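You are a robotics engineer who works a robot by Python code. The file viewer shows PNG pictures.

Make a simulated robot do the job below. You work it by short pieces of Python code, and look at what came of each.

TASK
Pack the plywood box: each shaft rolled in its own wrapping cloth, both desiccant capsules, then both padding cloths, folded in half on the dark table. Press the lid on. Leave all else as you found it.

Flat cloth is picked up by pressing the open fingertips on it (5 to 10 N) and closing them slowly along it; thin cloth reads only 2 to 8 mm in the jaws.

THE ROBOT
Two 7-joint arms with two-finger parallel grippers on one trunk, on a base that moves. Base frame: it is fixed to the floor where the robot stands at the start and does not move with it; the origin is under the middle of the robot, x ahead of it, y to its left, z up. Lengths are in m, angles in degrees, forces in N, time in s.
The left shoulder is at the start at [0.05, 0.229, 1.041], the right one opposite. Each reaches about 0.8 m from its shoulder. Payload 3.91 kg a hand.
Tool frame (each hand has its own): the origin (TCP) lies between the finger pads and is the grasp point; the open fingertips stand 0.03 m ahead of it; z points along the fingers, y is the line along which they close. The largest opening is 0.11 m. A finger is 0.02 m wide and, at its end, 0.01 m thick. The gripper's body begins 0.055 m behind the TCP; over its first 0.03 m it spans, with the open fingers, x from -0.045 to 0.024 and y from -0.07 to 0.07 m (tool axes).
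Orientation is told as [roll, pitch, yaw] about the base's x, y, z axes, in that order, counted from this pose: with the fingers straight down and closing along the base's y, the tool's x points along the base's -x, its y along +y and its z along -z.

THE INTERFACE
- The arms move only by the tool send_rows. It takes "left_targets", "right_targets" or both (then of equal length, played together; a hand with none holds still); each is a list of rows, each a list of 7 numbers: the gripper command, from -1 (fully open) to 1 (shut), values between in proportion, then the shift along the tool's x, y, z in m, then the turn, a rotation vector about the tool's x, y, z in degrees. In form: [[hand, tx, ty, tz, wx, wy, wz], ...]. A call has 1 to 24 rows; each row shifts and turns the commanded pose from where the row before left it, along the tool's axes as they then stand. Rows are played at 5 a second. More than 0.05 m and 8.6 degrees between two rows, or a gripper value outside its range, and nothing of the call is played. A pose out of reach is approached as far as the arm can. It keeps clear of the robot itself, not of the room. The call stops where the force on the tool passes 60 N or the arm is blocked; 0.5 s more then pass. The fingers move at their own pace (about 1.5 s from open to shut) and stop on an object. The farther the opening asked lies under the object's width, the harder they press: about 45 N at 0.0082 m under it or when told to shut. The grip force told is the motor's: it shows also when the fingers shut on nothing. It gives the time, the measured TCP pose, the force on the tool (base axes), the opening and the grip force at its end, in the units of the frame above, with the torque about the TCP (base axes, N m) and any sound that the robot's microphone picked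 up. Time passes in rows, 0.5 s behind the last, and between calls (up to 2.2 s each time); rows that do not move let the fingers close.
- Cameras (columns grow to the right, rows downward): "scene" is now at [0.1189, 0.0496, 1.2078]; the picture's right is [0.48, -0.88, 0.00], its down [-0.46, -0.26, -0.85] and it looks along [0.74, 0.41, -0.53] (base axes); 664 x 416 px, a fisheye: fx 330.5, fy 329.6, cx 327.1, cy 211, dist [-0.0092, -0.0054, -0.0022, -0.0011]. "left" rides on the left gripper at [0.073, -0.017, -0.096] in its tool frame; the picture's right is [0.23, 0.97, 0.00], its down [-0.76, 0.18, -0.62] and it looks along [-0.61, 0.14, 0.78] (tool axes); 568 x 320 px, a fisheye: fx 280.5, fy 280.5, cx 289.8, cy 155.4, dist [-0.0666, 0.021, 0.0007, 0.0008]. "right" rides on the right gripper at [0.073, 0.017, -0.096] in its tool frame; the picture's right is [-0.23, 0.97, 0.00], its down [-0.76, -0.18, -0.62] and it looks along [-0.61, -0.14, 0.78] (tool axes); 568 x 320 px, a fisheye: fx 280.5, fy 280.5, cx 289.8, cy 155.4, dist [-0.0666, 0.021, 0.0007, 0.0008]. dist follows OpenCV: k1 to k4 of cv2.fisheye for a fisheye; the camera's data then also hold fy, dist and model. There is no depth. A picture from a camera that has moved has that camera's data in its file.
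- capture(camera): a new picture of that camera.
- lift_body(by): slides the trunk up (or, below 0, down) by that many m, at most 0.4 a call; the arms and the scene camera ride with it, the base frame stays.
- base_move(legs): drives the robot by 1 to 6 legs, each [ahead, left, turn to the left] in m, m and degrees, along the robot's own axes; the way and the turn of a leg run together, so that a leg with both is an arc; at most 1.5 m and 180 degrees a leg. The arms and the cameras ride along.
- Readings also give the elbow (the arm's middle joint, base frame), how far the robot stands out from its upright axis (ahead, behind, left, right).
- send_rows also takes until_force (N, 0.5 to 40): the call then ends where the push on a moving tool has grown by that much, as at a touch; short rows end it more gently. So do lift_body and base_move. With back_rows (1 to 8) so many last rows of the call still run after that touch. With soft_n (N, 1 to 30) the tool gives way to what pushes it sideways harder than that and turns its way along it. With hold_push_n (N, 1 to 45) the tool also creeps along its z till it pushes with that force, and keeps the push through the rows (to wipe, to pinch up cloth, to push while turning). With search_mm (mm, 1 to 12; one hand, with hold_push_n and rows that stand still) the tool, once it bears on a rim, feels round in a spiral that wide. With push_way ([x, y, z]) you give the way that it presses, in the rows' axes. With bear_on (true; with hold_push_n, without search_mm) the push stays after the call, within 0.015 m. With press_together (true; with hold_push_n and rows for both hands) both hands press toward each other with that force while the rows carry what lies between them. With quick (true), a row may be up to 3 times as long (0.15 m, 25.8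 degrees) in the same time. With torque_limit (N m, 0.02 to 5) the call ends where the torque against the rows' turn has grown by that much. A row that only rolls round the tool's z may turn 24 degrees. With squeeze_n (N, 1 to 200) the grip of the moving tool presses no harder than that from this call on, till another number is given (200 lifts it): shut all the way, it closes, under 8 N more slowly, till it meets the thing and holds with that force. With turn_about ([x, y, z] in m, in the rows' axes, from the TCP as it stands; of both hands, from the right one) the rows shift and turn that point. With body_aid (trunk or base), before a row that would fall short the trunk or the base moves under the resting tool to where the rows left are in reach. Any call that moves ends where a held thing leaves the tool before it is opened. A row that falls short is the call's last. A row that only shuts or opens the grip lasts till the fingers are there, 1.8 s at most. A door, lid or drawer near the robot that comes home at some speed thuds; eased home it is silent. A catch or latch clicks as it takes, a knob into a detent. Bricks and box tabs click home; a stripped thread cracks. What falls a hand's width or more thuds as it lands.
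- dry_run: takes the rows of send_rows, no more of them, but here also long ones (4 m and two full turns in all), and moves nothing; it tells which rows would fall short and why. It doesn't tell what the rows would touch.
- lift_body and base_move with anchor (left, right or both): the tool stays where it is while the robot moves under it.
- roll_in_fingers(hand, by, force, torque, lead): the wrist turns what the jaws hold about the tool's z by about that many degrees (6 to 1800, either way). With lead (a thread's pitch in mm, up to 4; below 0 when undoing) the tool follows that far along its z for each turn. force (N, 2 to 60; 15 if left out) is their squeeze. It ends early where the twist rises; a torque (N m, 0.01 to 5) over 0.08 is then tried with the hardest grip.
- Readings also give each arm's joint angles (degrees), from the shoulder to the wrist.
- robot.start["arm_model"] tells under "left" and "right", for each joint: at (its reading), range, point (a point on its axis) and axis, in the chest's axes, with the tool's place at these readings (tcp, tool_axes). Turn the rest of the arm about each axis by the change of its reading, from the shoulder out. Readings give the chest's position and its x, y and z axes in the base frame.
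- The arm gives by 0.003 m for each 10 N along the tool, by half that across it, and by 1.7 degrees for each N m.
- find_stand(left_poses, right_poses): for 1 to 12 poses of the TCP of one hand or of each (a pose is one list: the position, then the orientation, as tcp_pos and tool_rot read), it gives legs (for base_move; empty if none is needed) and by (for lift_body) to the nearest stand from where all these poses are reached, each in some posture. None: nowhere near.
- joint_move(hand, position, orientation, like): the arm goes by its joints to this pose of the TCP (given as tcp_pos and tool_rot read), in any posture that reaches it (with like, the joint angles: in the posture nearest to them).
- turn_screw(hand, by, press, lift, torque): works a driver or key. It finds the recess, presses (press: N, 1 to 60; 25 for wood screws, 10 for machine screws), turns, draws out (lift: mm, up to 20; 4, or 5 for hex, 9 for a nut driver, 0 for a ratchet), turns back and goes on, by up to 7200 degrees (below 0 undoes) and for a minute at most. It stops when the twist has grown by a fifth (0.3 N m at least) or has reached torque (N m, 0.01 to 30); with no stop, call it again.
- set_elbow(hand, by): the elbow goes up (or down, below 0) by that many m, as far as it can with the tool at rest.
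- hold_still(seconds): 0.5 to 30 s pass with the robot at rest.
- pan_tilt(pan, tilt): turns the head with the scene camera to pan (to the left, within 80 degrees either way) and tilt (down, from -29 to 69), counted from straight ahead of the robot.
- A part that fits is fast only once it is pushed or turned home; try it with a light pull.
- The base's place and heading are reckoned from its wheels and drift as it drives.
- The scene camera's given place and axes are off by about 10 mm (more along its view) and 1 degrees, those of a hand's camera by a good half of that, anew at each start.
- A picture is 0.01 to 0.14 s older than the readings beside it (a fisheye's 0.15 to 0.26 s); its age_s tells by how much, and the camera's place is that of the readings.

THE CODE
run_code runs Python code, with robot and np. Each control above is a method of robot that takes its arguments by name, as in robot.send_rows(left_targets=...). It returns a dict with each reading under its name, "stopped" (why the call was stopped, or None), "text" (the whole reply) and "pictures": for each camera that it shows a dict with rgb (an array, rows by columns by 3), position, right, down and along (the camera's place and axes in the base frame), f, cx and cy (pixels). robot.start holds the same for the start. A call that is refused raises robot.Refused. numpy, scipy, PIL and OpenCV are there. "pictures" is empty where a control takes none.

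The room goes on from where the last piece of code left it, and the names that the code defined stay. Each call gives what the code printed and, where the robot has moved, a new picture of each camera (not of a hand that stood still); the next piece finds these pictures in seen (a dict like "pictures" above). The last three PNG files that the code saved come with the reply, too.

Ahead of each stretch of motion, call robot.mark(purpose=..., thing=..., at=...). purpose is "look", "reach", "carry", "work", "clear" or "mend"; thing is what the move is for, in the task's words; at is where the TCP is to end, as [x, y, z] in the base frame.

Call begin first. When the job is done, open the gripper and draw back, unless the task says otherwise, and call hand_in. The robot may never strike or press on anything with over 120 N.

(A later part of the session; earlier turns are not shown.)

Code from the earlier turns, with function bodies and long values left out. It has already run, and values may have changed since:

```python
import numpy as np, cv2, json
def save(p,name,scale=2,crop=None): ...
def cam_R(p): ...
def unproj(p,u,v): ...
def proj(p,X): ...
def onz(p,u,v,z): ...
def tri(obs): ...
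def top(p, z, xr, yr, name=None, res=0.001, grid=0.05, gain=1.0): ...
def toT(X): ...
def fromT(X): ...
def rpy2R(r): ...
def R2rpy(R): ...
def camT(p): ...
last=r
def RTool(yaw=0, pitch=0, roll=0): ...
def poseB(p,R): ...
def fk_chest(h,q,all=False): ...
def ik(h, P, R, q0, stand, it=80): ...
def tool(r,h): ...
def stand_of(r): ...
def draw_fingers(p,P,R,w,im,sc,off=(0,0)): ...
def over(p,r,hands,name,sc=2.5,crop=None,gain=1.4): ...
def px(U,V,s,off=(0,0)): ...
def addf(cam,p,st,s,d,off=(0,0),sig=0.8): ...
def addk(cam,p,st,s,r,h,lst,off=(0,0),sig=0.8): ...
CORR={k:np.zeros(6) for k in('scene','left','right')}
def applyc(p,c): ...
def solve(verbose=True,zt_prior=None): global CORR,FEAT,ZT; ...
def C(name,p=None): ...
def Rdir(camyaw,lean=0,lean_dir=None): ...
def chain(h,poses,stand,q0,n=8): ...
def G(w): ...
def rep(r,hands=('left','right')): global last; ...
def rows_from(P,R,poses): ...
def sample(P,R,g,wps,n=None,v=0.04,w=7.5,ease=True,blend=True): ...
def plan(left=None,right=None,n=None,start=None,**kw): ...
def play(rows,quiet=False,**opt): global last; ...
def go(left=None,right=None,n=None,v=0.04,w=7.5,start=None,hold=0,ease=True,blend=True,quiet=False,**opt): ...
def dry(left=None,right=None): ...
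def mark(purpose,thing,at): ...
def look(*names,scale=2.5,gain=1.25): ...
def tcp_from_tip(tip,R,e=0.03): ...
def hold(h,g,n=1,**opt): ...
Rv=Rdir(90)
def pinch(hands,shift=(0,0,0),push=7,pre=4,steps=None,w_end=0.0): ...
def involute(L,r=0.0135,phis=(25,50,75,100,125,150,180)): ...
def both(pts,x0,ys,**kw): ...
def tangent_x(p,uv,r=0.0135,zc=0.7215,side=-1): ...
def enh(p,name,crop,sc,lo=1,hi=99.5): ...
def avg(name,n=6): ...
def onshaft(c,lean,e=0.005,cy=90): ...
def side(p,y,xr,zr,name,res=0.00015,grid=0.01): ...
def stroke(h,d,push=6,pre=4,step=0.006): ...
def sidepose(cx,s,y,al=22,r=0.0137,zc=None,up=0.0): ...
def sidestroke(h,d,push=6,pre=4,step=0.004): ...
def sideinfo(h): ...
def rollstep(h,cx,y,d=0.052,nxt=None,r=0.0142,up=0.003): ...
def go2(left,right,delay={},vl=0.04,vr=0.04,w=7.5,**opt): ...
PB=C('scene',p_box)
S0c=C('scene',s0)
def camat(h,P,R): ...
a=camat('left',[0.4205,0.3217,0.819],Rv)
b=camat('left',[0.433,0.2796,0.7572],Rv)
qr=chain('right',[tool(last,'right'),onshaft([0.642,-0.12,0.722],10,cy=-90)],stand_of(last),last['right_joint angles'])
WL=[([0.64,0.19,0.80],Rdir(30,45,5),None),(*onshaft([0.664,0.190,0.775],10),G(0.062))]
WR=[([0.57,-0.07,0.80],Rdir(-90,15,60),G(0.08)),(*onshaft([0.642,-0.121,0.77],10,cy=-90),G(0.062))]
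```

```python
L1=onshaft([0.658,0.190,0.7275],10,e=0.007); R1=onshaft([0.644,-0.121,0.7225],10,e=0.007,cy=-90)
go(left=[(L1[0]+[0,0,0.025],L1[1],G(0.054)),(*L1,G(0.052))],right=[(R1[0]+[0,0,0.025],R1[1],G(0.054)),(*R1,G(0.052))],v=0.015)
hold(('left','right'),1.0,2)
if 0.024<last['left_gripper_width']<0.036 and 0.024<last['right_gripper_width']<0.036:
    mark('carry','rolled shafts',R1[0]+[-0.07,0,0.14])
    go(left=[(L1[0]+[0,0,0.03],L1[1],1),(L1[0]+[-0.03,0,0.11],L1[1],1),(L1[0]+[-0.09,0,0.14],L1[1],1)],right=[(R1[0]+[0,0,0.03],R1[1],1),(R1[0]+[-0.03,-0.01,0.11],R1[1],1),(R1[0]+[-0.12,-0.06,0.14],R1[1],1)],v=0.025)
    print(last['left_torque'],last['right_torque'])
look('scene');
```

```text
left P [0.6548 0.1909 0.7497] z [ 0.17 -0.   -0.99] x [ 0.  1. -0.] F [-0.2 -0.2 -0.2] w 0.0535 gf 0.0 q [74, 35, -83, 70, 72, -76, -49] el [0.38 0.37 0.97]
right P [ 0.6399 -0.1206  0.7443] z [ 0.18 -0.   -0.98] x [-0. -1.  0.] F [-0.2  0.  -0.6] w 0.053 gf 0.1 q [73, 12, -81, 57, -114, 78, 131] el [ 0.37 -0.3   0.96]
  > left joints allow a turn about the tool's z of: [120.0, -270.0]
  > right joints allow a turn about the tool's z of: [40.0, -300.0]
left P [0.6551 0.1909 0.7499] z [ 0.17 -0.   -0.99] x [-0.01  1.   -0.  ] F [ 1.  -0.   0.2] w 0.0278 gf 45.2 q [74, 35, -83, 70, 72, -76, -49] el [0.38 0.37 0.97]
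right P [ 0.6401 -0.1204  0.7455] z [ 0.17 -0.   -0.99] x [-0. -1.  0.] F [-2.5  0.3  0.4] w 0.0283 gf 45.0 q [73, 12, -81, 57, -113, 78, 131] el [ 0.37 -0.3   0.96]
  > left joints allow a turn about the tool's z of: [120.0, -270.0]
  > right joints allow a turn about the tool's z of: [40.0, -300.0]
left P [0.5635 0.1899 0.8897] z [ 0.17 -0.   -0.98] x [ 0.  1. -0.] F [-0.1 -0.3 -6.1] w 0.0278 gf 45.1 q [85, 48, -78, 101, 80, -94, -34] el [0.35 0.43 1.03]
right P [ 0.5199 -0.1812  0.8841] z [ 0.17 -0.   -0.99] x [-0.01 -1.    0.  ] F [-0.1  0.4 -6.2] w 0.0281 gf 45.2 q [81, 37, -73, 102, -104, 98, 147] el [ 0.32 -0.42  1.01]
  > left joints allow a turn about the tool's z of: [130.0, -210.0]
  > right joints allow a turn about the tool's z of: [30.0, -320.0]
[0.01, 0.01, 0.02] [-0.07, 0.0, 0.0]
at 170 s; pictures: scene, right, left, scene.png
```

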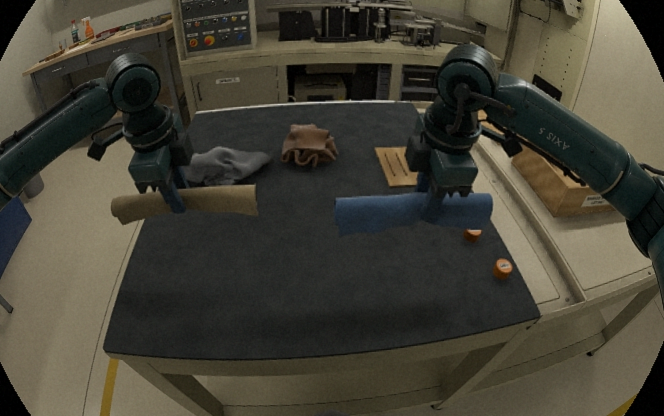

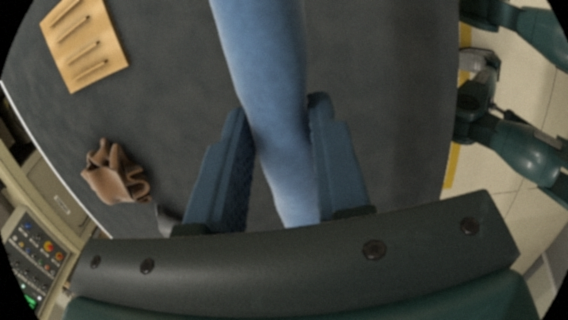

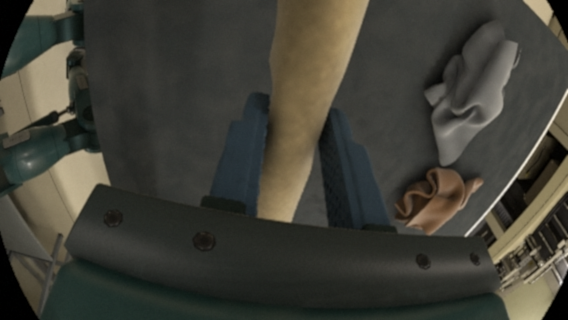

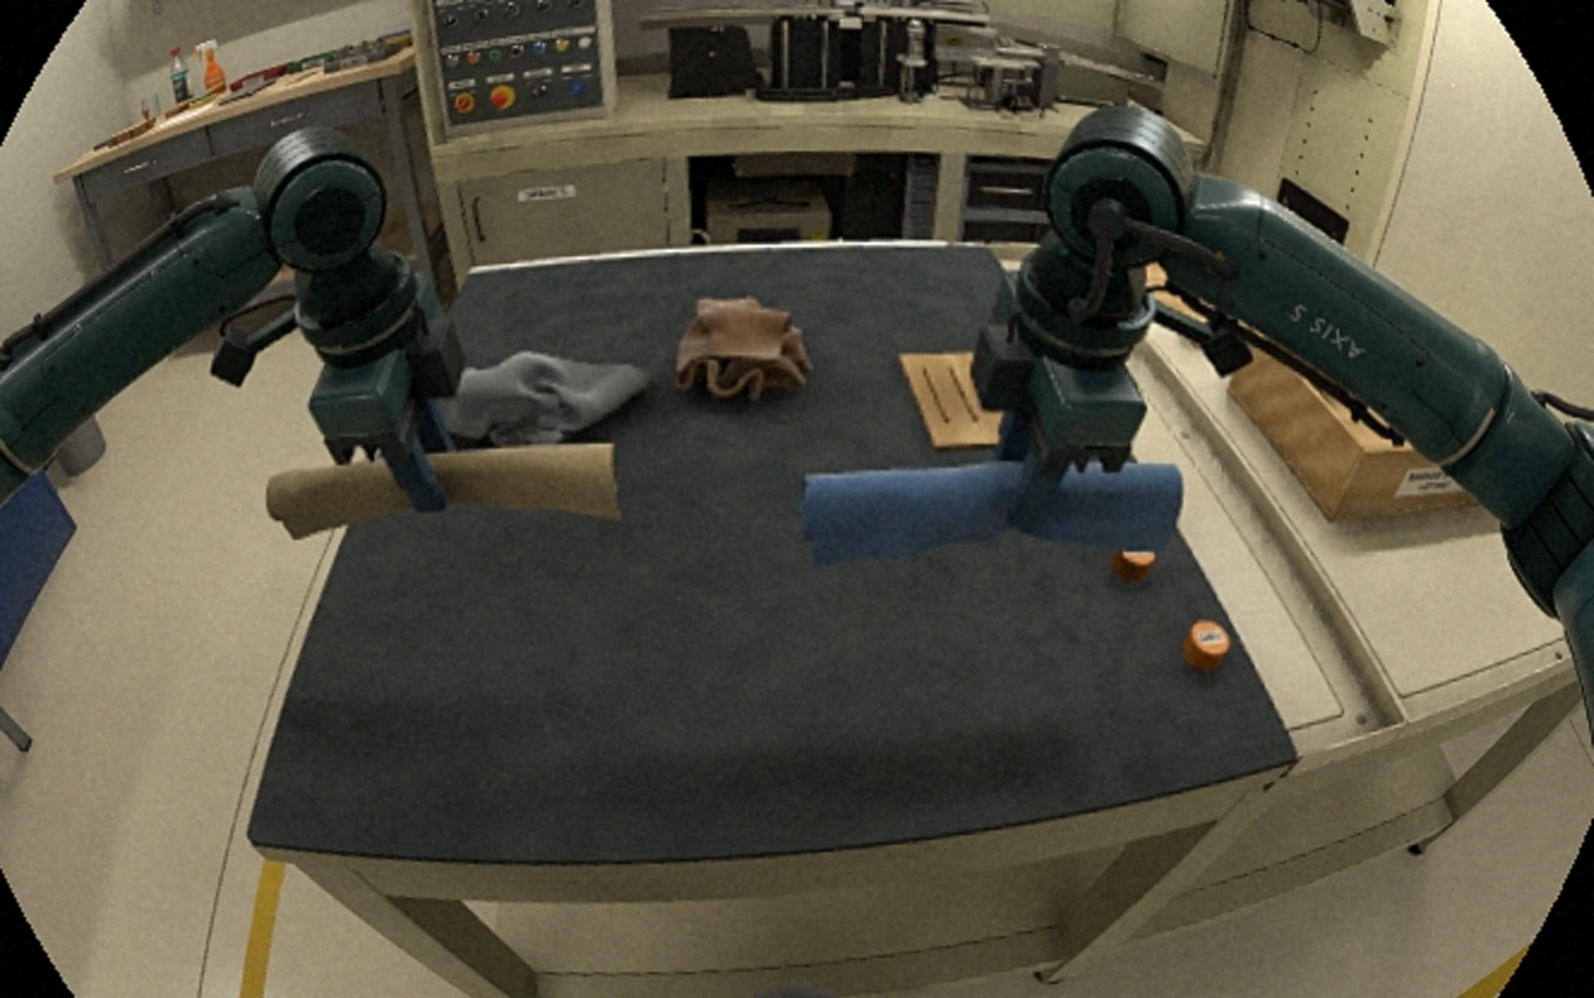

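```python
print('post foot',onz(S0c,*px(1190,985,2.4),0.0),'post at table',onz(S0c,*px(1215,870,2.4),0.70))
def legs_to(pts,st=None):
    x,y,h=(stand_of(last) if st is None else st)[:3]; L=[]
    for X,Y,H in pts:
        d=np.radians(H-h); m=np.radians(h)+d/2; s=np.sinc(d/2/np.pi)
        L.append([float(((X-x)*np.cos(m)+(Y-y)*np.sin(m))/s),float((-(X-x)*np.sin(m)+(Y-y)*np.cos(m))/s),float(H-h)]); x,y,h=X,Y,H
    return L
def drive(pts,**kw):
    r=rep(robot.base_move(legs=legs_to(pts),**kw)); print('stand',np.round(stand_of(r),3),r['stands out']); return r
mark('carry','rolled shafts to the box',[0.55,-0.53,0.884])
drive([(0.036,-0.56,20)])
last=robot.pan_tilt(pan=-25,tilt=40)
look('scene');
```

```text
post foot [ 0.6399 -1.5326  0.    ] post at table [ 0.3877 -1.2582  0.7   ]
left P [ 0.4327 -0.1713  0.8889] z [ 0.16  0.07 -0.98] x [-0.42  0.91  0.  ] F [-0.1  0.  -6.1] w 0.0278 gf 45.4 q [85, 48, -78, 101, 80, -94, -34] el [ 0.14 -0.05  1.03]
right P [ 0.5497 -0.526   0.884 ] z [ 0.15  0.07 -0.99] x [ 0.42 -0.91 -0.  ] F [-0.6  0.2 -6.1] w 0.0274 gf 44.8 q [81, 37, -73, 102, -104, 98, 147] el [ 0.47 -0.83  1.01]
stand [ 0.041 -0.561 20.3    1.043] [0.55, 0.3, 0.52, 0.47]
at 191 s; pictures: scene, right, left, scene.png
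```

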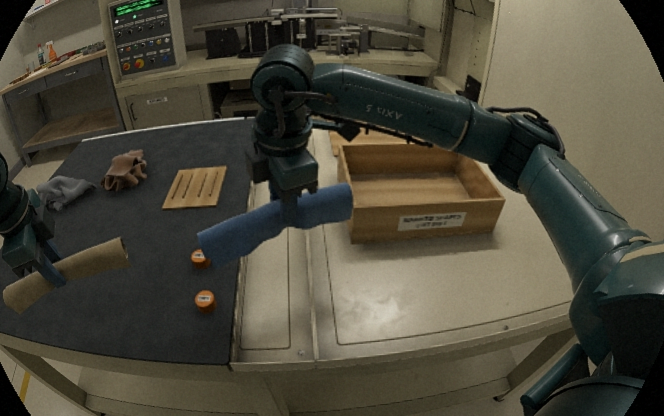

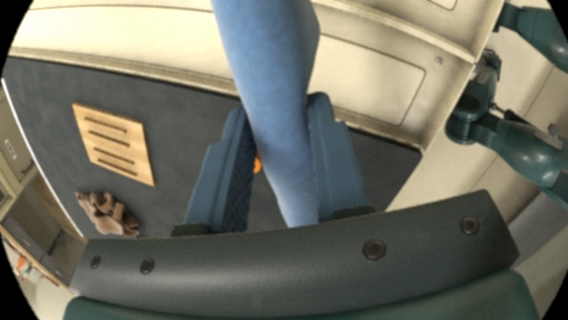

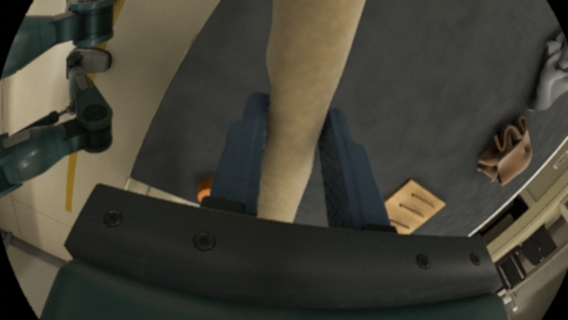

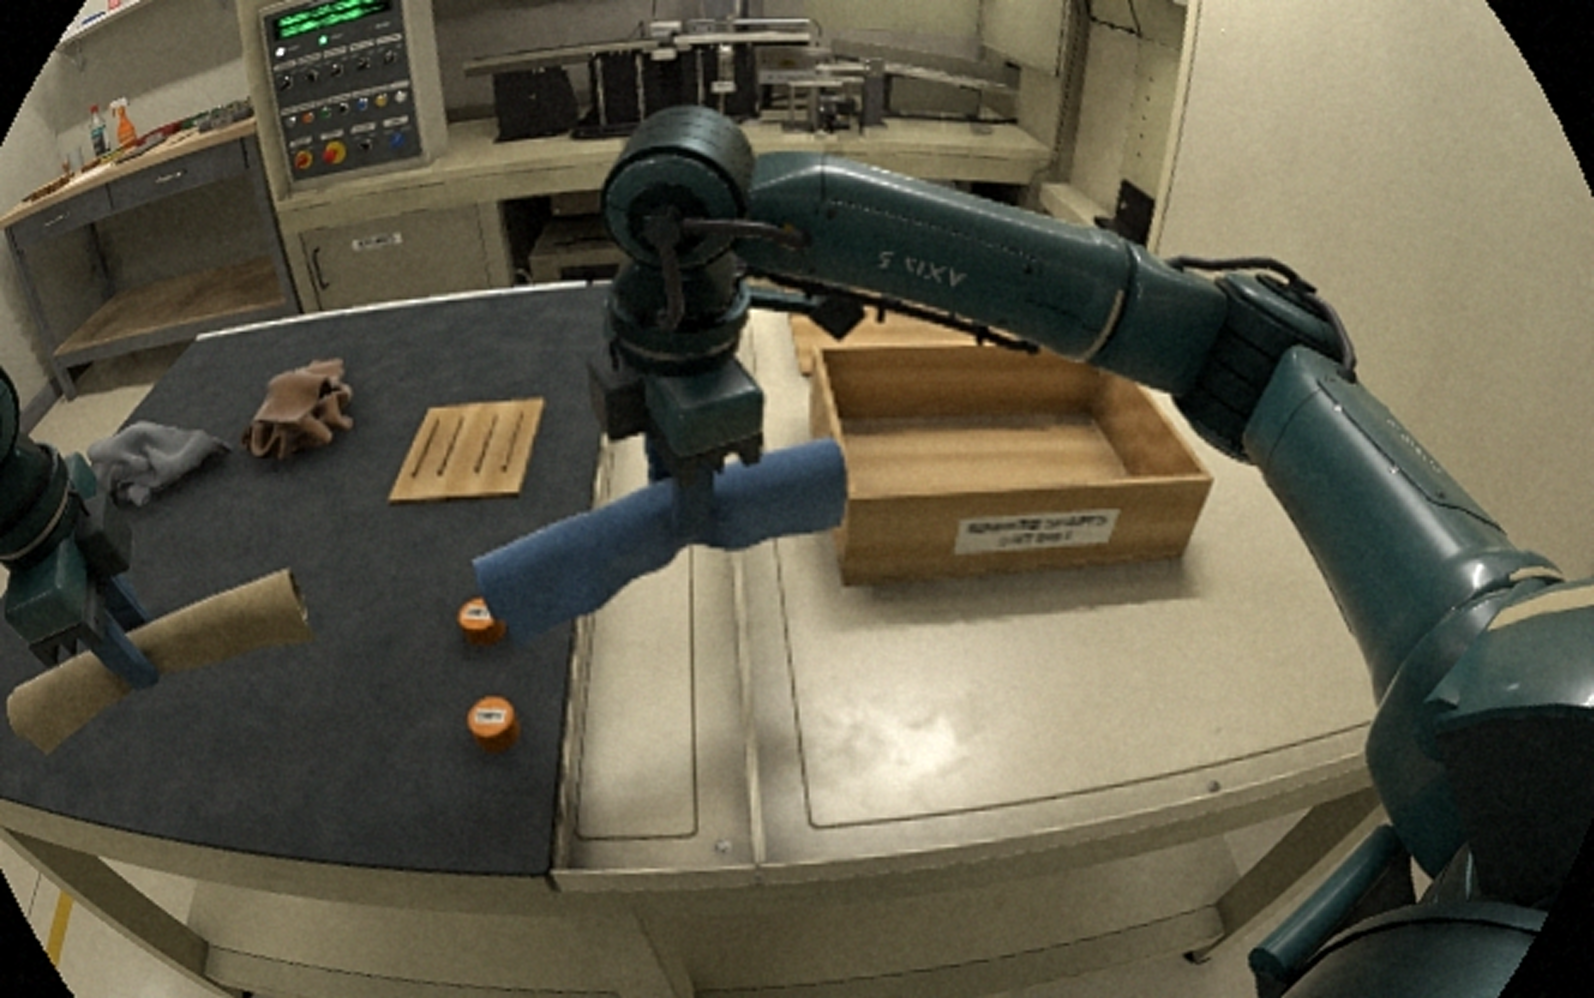

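```python
Pn=C('scene'); p_b2=seen['scene']
for n,uv,z in[('rimNR',(1213,479),.777),('rimFL',(817,349),.777),('botNL',(843,586),.682),('botNR',(1181,556),.682),('floorFR',(1092,413),.69),('cap1',(490,715),.728),('cap2',(478,612),.728),('dNR',(551,874),.703),('lineL',(811,827),.685)]:
    print(n,onz(Pn,*px(*uv,2.4),z))
print(tri([(Pn,*px(1213,479,2.4)),(S0c,*px(937,541,2.4)),(PB,*px(1518,446,2.4))]),tri([(Pn,*px(843,586,2.4)),(S0c,*px(610,565,2.4)),(PB,*px(1330,519,2.4))]))
yb=-0.815
# cloth middle lies about 12 mm to the left of the right hand's grip
W=[(*onshaft([0.68,-0.70,0.86],14,cy=-82),1),(*onshaft([0.795,yb-0.011,0.83],21,cy=-90),1)]
t=dry(right=W+[(*onshaft([0.795,yb-0.011,0.705],21,cy=-90),1)])
if 'every row' in t:
    mark('carry','blue rolled shaft into the box',onshaft([0.795,yb-0.011,0.705],21,cy=-90)[0])
    go(right=W,v=0.032)
    look('scene','right')
```

```text
rimNR [ 0.6506 -0.9955  0.777 ]
rimFL [ 0.8997 -0.6571  0.777 ]
botNL [ 0.6468 -0.6517  0.682 ]
botNR [ 0.6485 -0.9928  0.682 ]
floorFR [ 0.8899 -0.9896  0.69  ]
cap1 [ 0.4931 -0.377   0.728 ]
cap2 [ 0.5951 -0.3495  0.728 ]
dNR [ 0.3803 -0.4261  0.703 ]
lineL [ 0.4165 -0.5981  0.685 ]
(array([ 0.6513, -0.9905,  0.7769]), [array([-1.9, -0.1]), array([0.7, 0.9]), array([ 0.9, -0.5])]) (array([ 0.6438, -0.6465,  0.6848]), [array([-2.2,  0.3]), array([ 1.2, -0.1]), array([1. , 0.2])])
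DRY: every row is in reach
right P [ 0.7857 -0.8264  0.8532] z [ 0.36 -0.   -0.93] x [-0. -1.  0.] F [-0.2  0.  -6.2] w 0.0271 gf 44.6 q [78, 54, -69, 57, -110, 75, 112] el [ 0.43 -0.92  1.01]
  > right joints allow a turn about the tool's z of: [60.0, -280.0]
at 194 s; pictures: scene, right, scene.png, right.png
```

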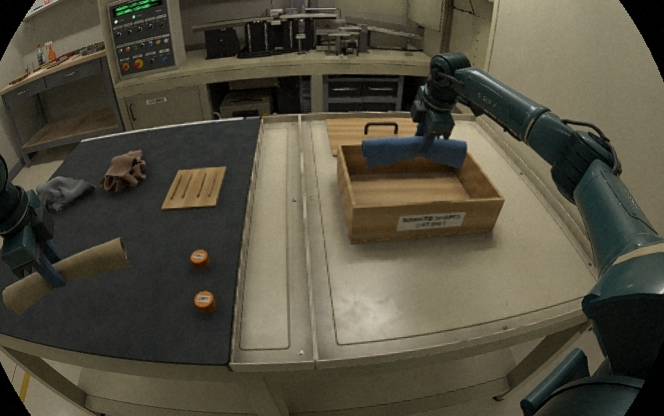

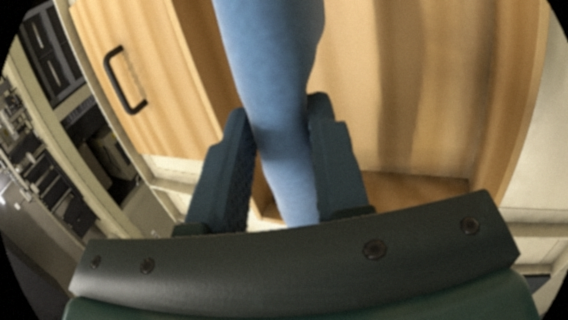

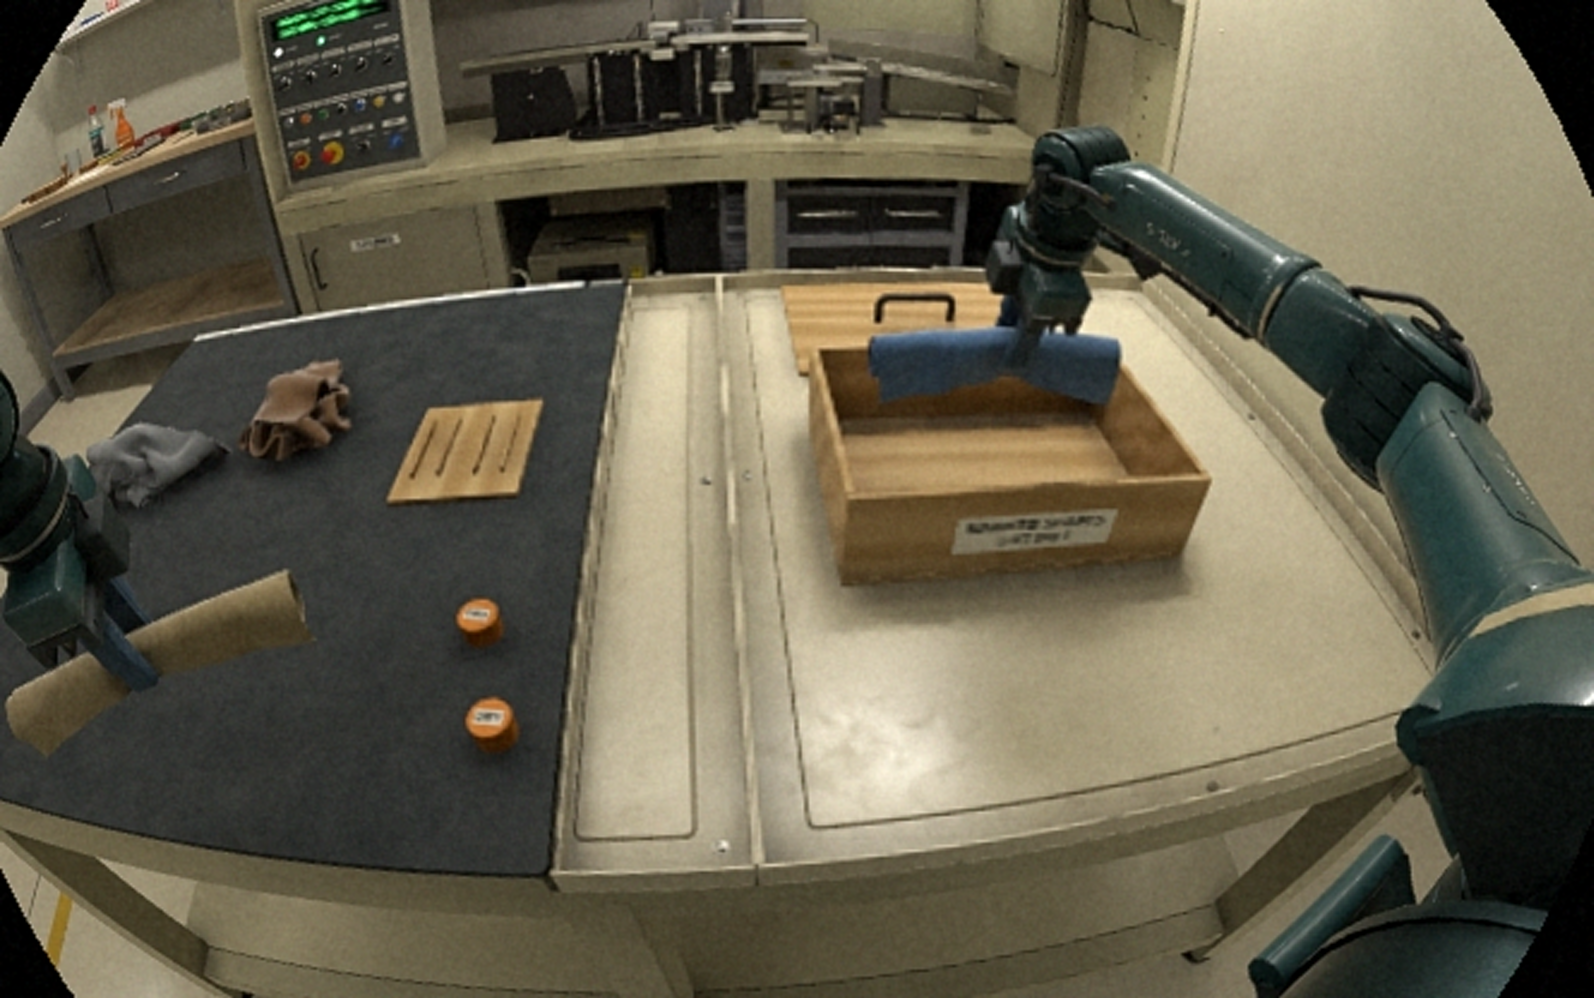

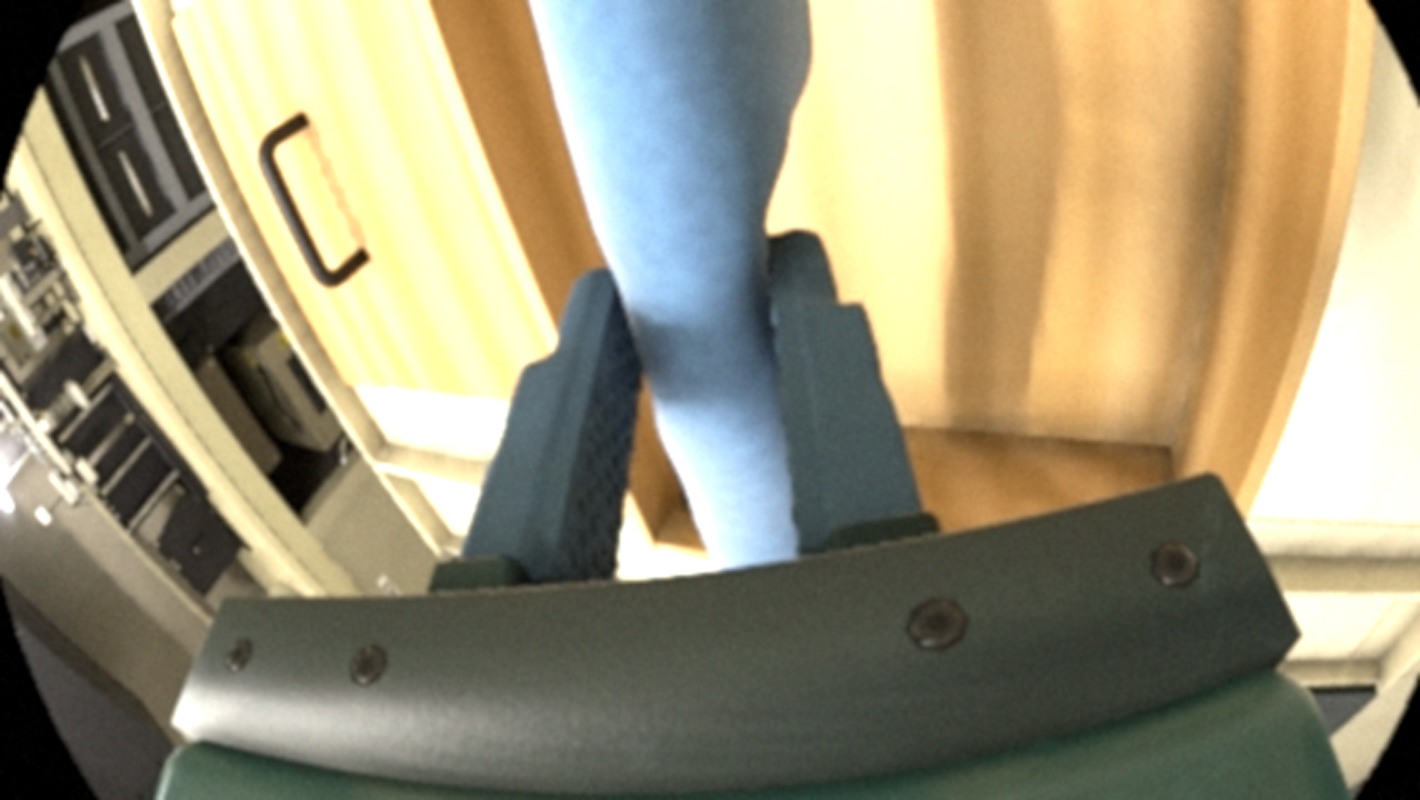

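```python
def onx(p,u,v,x):
    d=unproj(p,u,v); return p['position']+d*(x-p['position'][0])/d[0]
Pn=C('scene'); e1=onx(Pn,*px(869,352,2.4),0.795); e2=onx(Pn,*px(1121,355,2.4),0.795); print(e1,e2,onx(Pn,*px(885,400,2.4),0.785))
Rn=C('right'); print('box by hand cam',onz(Rn,*px(1172,447,2.5),0.691),onz(Rn,*px(650,545,2.5),0.777))
yr=-0.826+(-0.823-(e1[1]+e2[1])/2); print(yr)
W=[(*onshaft([0.825,yr,0.77],24,cy=-90),1),(*onshaft([0.828,yr,0.742],24,cy=-90),1),(*onshaft([0.808,yr,0.722],20,cy=-90),1),(*onshaft([0.800,yr,0.716],18,cy=-90),1)]
t=dry(right=W+[(*onshaft([0.797,yr,0.70],17,cy=-90),1)])
if 'every row' in t:
    go(right=W,v=0.014,quiet=True)
    r=go(right=[(*onshaft([0.796,yr,0.695],17,cy=-90),1)],v=0.002,ease=False,until_force=7)
    P,R=tool(last,'right'); print('centre',P+R[:,2]*0.023)
    look('scene','right')
```

```text
[ 0.795  -0.6909  0.83  ] [ 0.795  -0.9499  0.8242] [ 0.785  -0.7071  0.7835]
box by hand cam [ 0.6506 -0.6608  0.691 ] [ 0.8883 -0.6552  0.777 ]
-0.8286020572808593
DRY: every row is in reach
STOPPED: stopped in row 10 (right hand): the force on the tool changed by as much as was asked; the commanded pose now lies on the row's line, as far along as the tool got
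right P [ 0.7903 -0.8275  0.7291] z [ 0.3   0.   -0.95] x [ 0. -1.  0.] F [-0.  -0.5 -3. ] w 0.0274 gf 44.7 q [68, 46, -70, 41, -108, 64, 105] el [ 0.44 -0.88  0.96]
  > right joints allow a turn about the tool's z of: [70.0, -270.0]
  > stopped in row 10 (right hand): the force on the tool changed by as much as was asked; the commanded pose now lies on the row's line, as far along as the tool got
centre [ 0.7972 -0.8275  0.7072]
at 200 s; pictures: scene, right, scene.png, right.png
```

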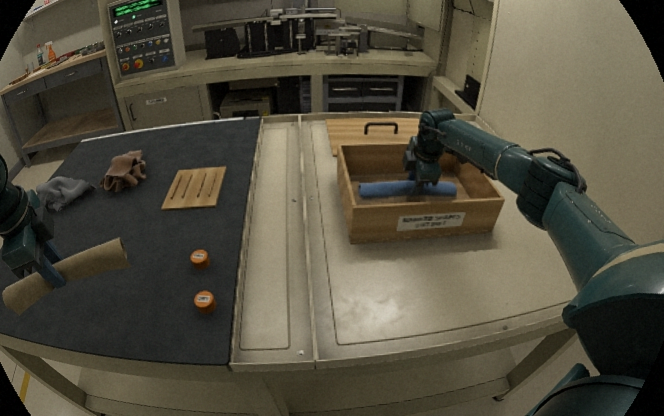

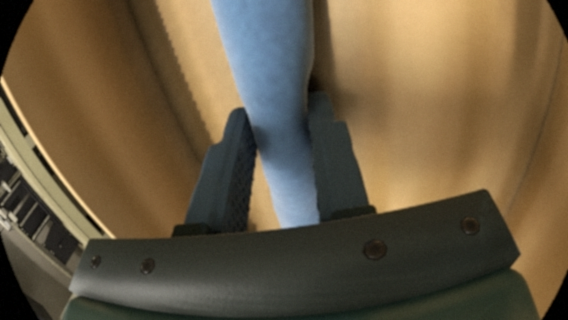

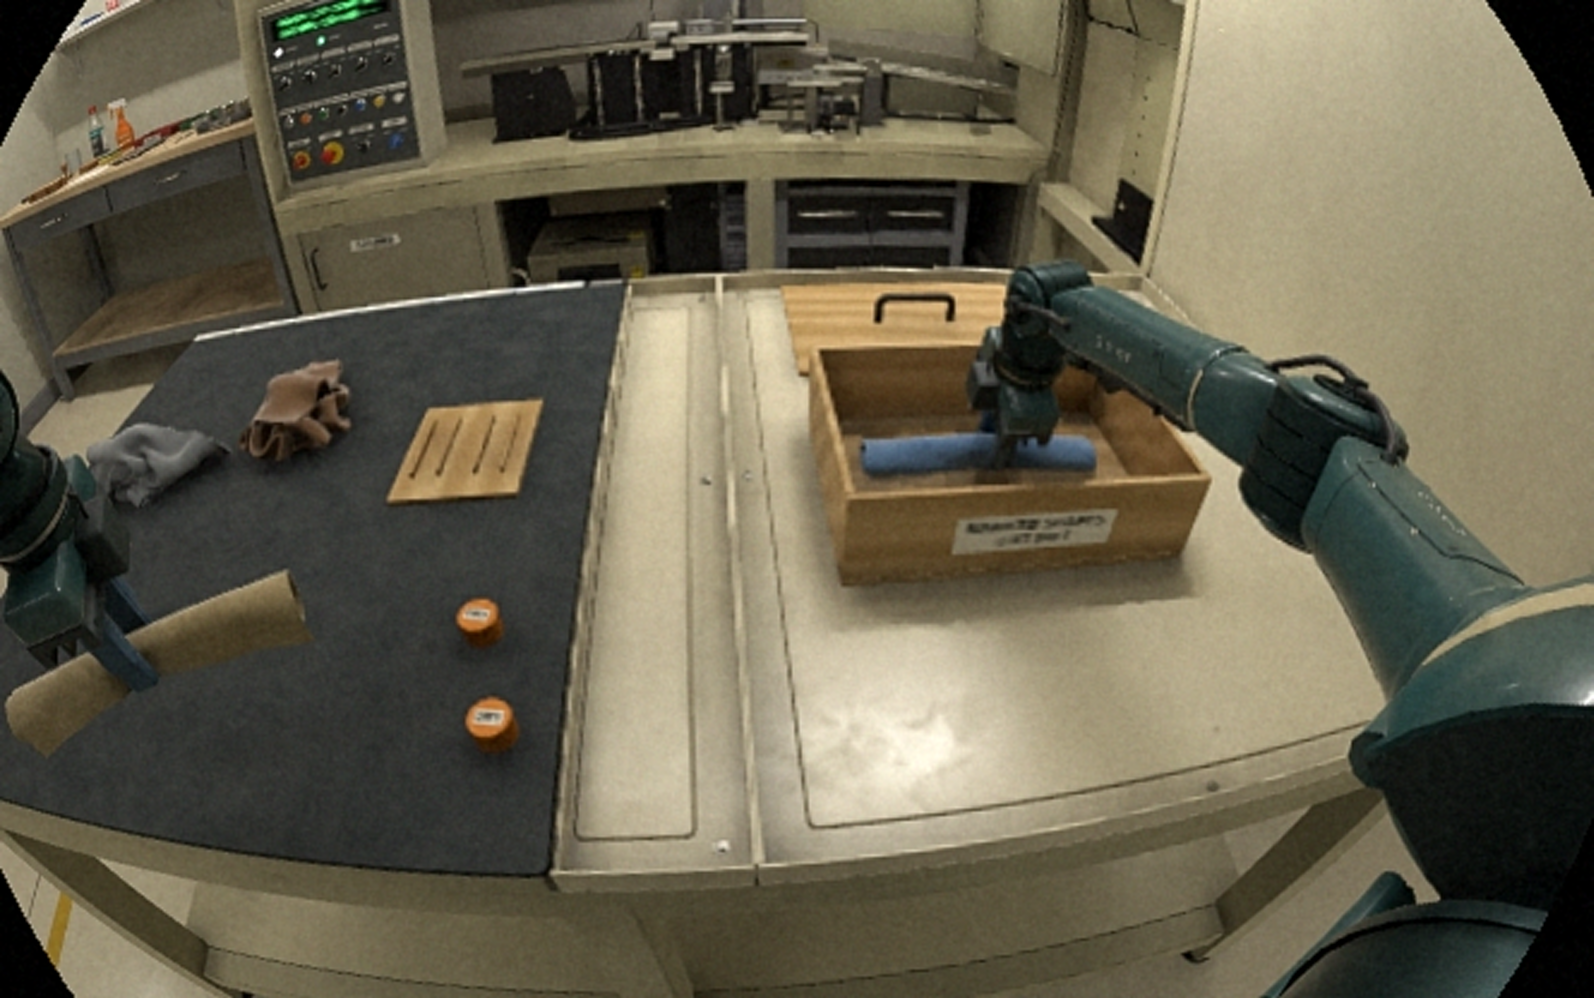

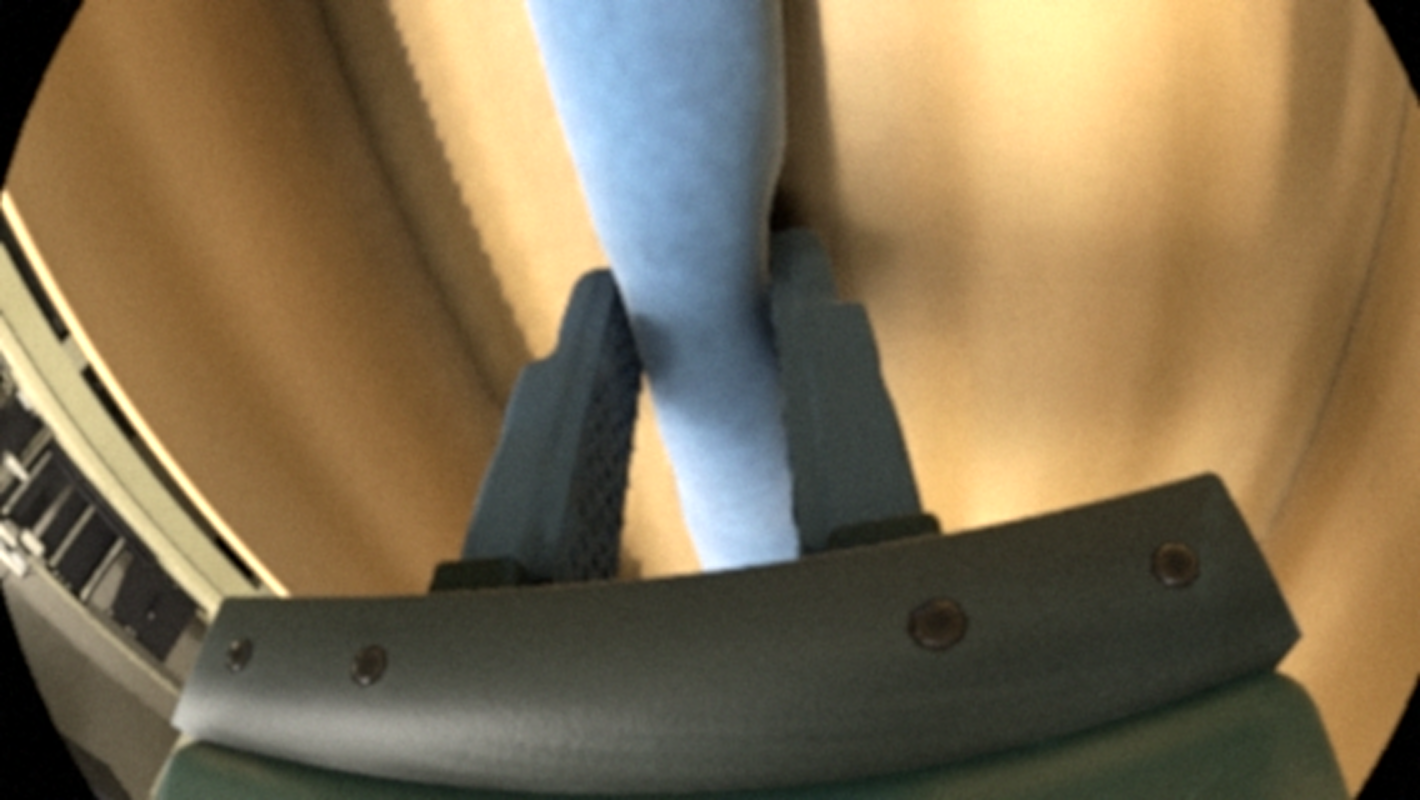

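```python
P,R=tool(last,'right')
mark('clear','blue rolled shaft',[0.46,-0.56,0.92])
go(right=[(P+[0,0,0.001],R,G(0.036)),(P+[0,0,0.001],R,G(0.036)),(P+[0,0,0.004],R,G(0.046)),(P-R[:,2]*0.03+[0,0,0.004],R,G(0.05))],v=0.005,quiet=True,hold=0)
go(right=[([0.76,-0.82,0.85],R,None),([0.62,-0.70,0.90],Rdir(-30,10),G(0.06)),([0.46,-0.56,0.92],Rdir(30),G(0.06))],w=8.2)
enh(avg('scene',3),'a.png',(325,130,515,250),7)
```

```text
right P [ 0.461  -0.5599  0.9208] z [-0. -0. -1.] x [ 0.86  0.5  -0.  ] F [-0.3  0.3 -0.4] w 0.0593 gf 0.0 q [92, 42, -79, 115, -83, 101, 64] el [ 0.46 -0.85  1.05]
  > right joints allow a turn about the tool's z of: [110.0, -230.0]
at 211 s; pictures: scene, right, a.png
```

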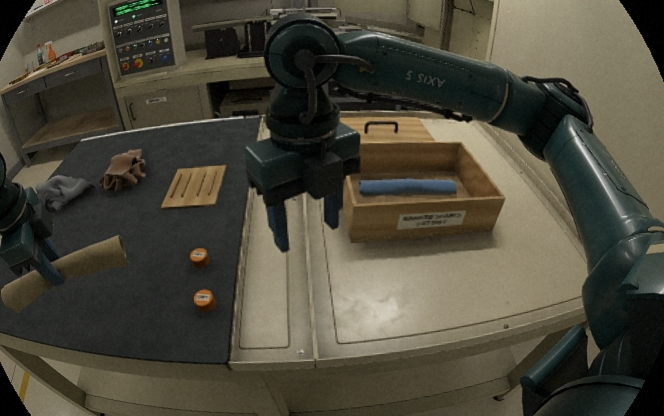

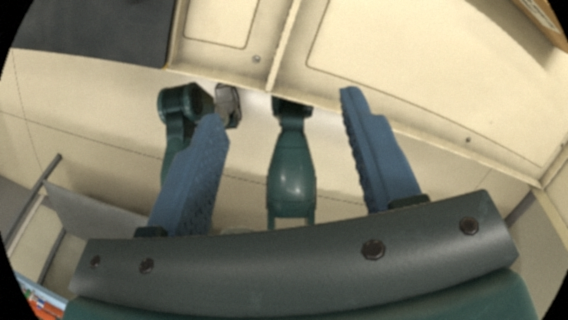

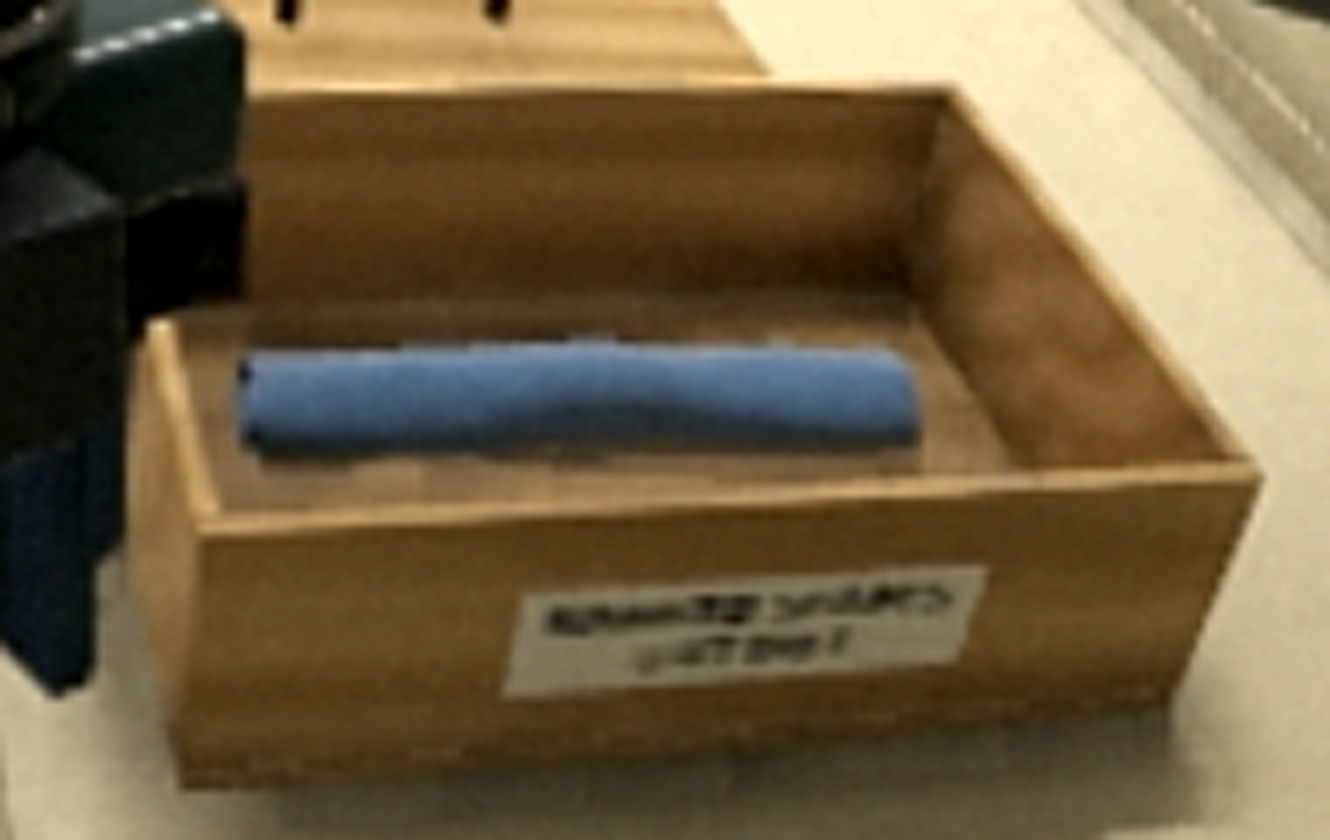

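```python
mark('carry','tan rolled shaft to the box',[0.57,-0.817,0.889])
drive([(0.034,-0.69,-38)])
last=robot.pan_tilt(pan=38,tilt=40)
look('scene');
```

```text
left P [ 0.5705 -0.8201  0.8896] z [ 0.14 -0.1  -0.98] x [ 0.55  0.83 -0.  ] F [-0.3 -0.3 -5.9] w 0.0278 gf 45.5 q [85, 48, -77, 101, 80, -94, -35] el [ 0.52 -0.51  1.03]
right P [ 0.2548 -1.0482  0.9206] z [-0. -0. -1.] x [ 0.88 -0.47 -0.  ] F [-0.2  0.  -0.6] w 0.0593 gf 0.1 q [92, 42, -79, 115, -83, 101, 64] el [ 0.   -1.2   1.05]
stand [  0.033  -0.69  -38.2     1.039] [0.55, 0.3, 0.52, 0.48]
at 226 s; pictures: scene, right, left, scene.png
```

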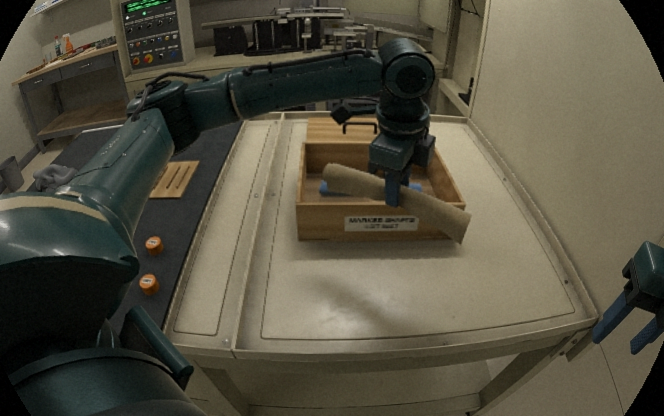

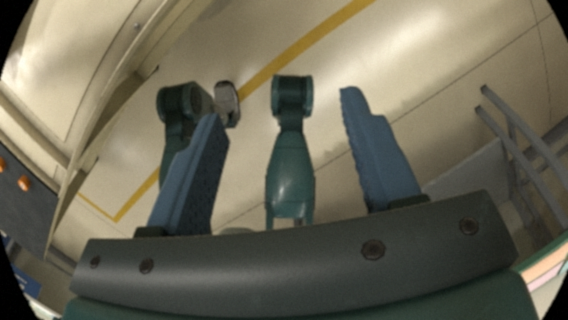

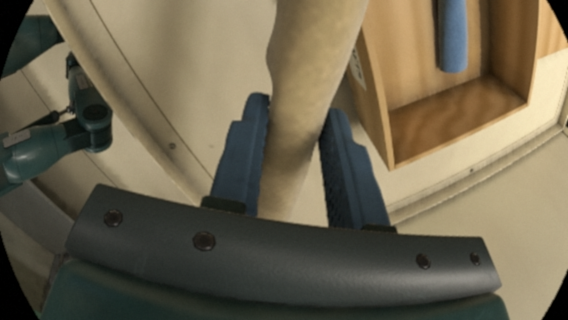

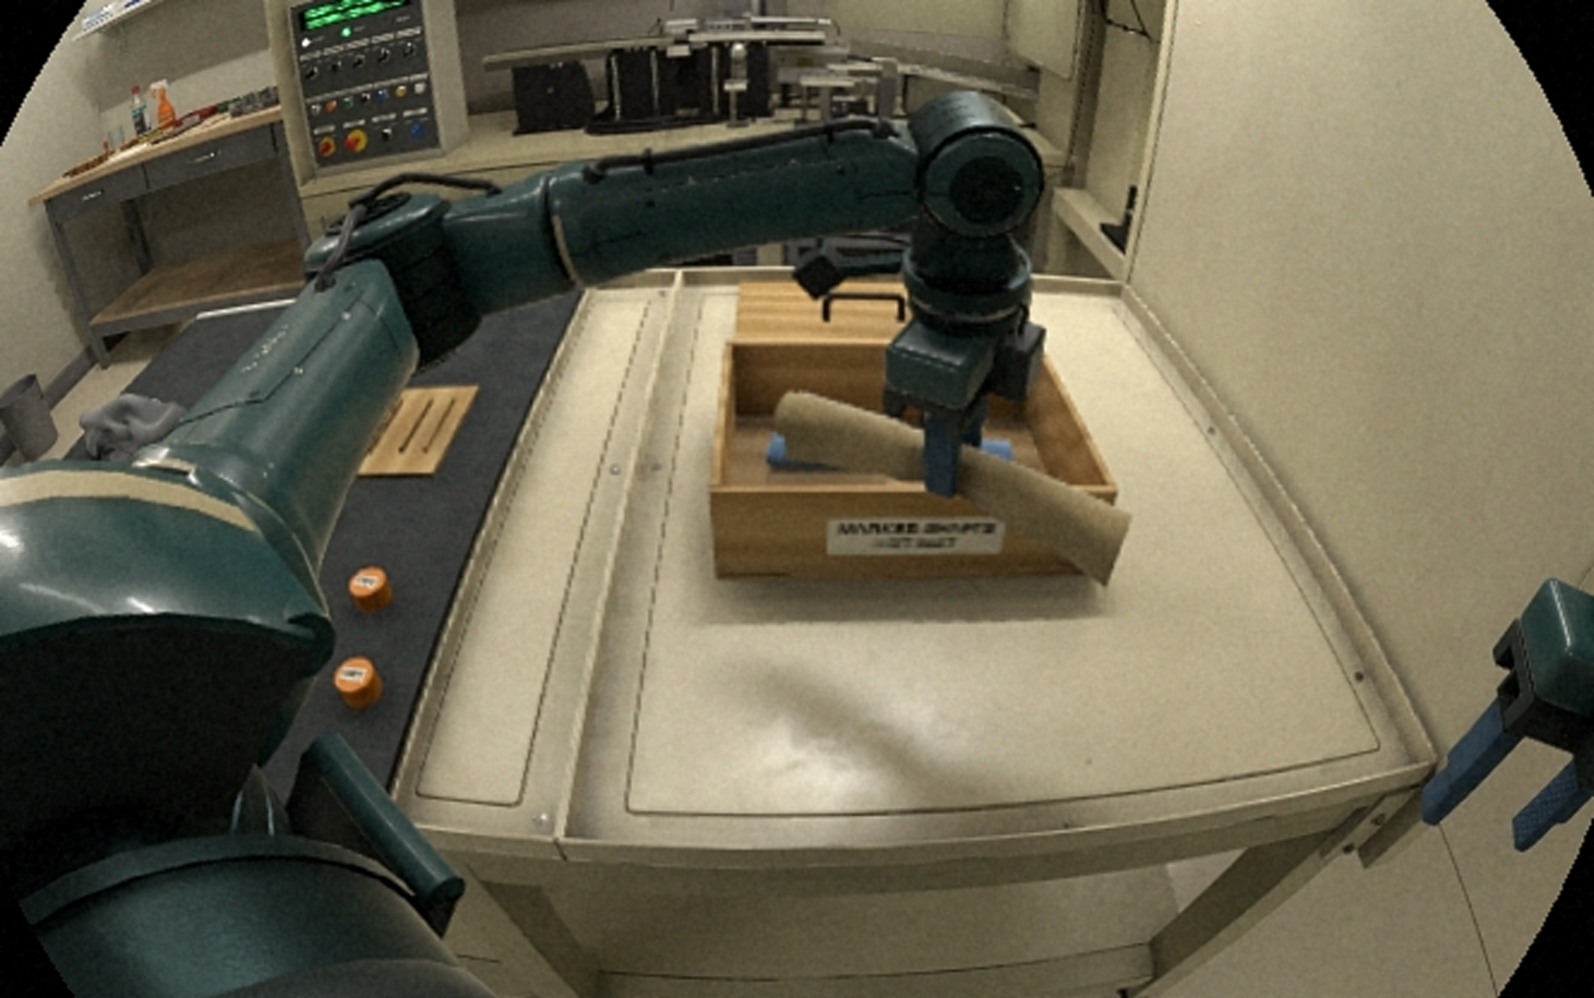

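```python
Pn=C('scene'); p_b1=seen['scene']; Ln=C('left')
for n,uv,z in[('rimNL',(710,490),.777),('rimNR',(1117,491),.777),('rimFL',(725,342),.777),('botNL',(716,577),.682),('cap1',(352,677),.728),('cap2',(366,583),.728),('lineL',(627,811),.685),('blue left end',(768,452),.707),('blue right end',(1013,455),.707)]:
    print(n,onz(Pn,*px(*uv,2.4),z))
print('hand',onz(Ln,390,171,0.779),onz(Ln,532,104,0.779),onz(Ln,453,70,0.709),onz(Ln,450,20,0.709))
top(Ln,0.779,(0.6,0.95),(-1.05,-0.7),'a.png',res=0.0005,grid=0.02);
```

```text
rimNL [ 0.6533 -0.6515  0.777 ]
rimNR [ 0.6503 -0.9937  0.777 ]
rimFL [ 0.9042 -0.65    0.777 ]
botNL [ 0.6495 -0.651   0.682 ]
cap1 [ 0.4885 -0.3763  0.728 ]
cap2 [ 0.5908 -0.3493  0.728 ]
lineL [ 0.4159 -0.6009  0.685 ]
blue left end [ 0.8006 -0.6956  0.707 ]
blue right end [ 0.7959 -0.9464  0.707 ]
hand [ 0.6473 -0.9948  0.779 ] [ 0.9078 -0.9951  0.779 ] [ 0.79   -0.9417  0.709 ] [ 0.7907 -0.8685  0.709 ]
at 226 s; pictures: a.png
```

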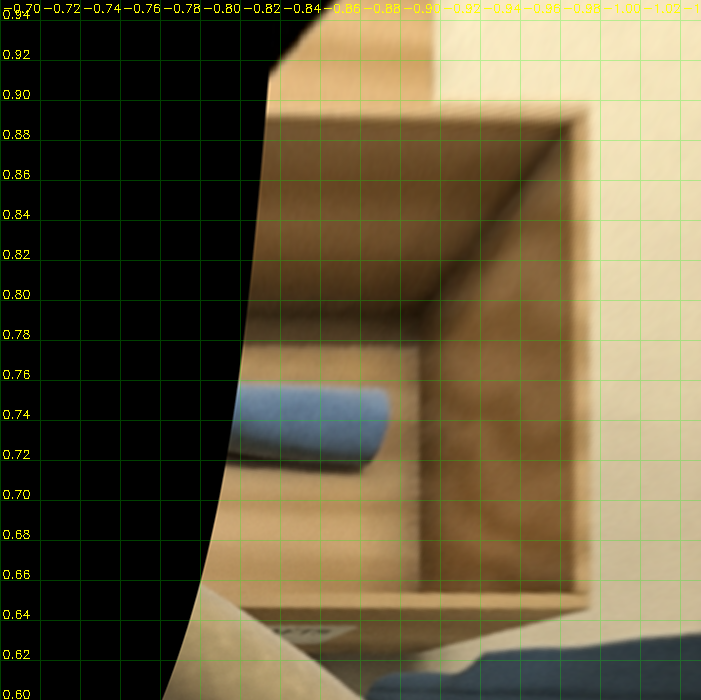

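```python
yr=-0.826
W=[(*onshaft([0.69,yr,0.855],10,e=0.007),1),(*onshaft([0.748,yr,0.82],10,e=0.007),1),(*onshaft([0.752,yr,0.76],10,e=0.007),1),(*onshaft([0.752,yr,0.738],10,e=0.007),1),(*onshaft([0.742,yr,0.720],7,e=0.007),1)]
t=dry(left=W+[(*onshaft([0.738,yr,0.70],6,e=0.007),1)])
if 'every row' in t:
    mark('carry','tan rolled shaft into the box',onshaft([0.738,yr,0.708],6,e=0.007)[0])
    go(left=W,v=0.018,quiet=True)
    r=go(left=[(*onshaft([0.736,yr,0.698],5,e=0.007),1)],v=0.002,ease=False,until_force=7)
    P,R=tool(last,'left'); print('centre',P+R[:,2]*0.023)
    look('scene','left')
```

```text
DRY: every row is in reach
STOPPED: stopped in row 10 (left hand): the force on the tool changed by as much as was asked; the commanded pose now lies on the row's line, as far along as the tool got
left P [ 0.7361 -0.8265  0.7312] z [ 0.1   0.01 -1.  ] x [-0.    1.    0.01] F [ 0.3  0.1 -3.3] w 0.0278 gf 44.8 q [75, 27, -79, 38, 74, -78, -40] el [ 0.51 -0.62  0.97]
  > left joints allow a turn about the tool's z of: [130.0, -210.0]
  > stopped in row 10 (left hand): the force on the tool changed by as much as was asked; the commanded pose now lies on the row's line, as far along as the tool got
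centre [ 0.7384 -0.8264  0.7083]
at 233 s; pictures: scene, left, scene.png, left.png
```

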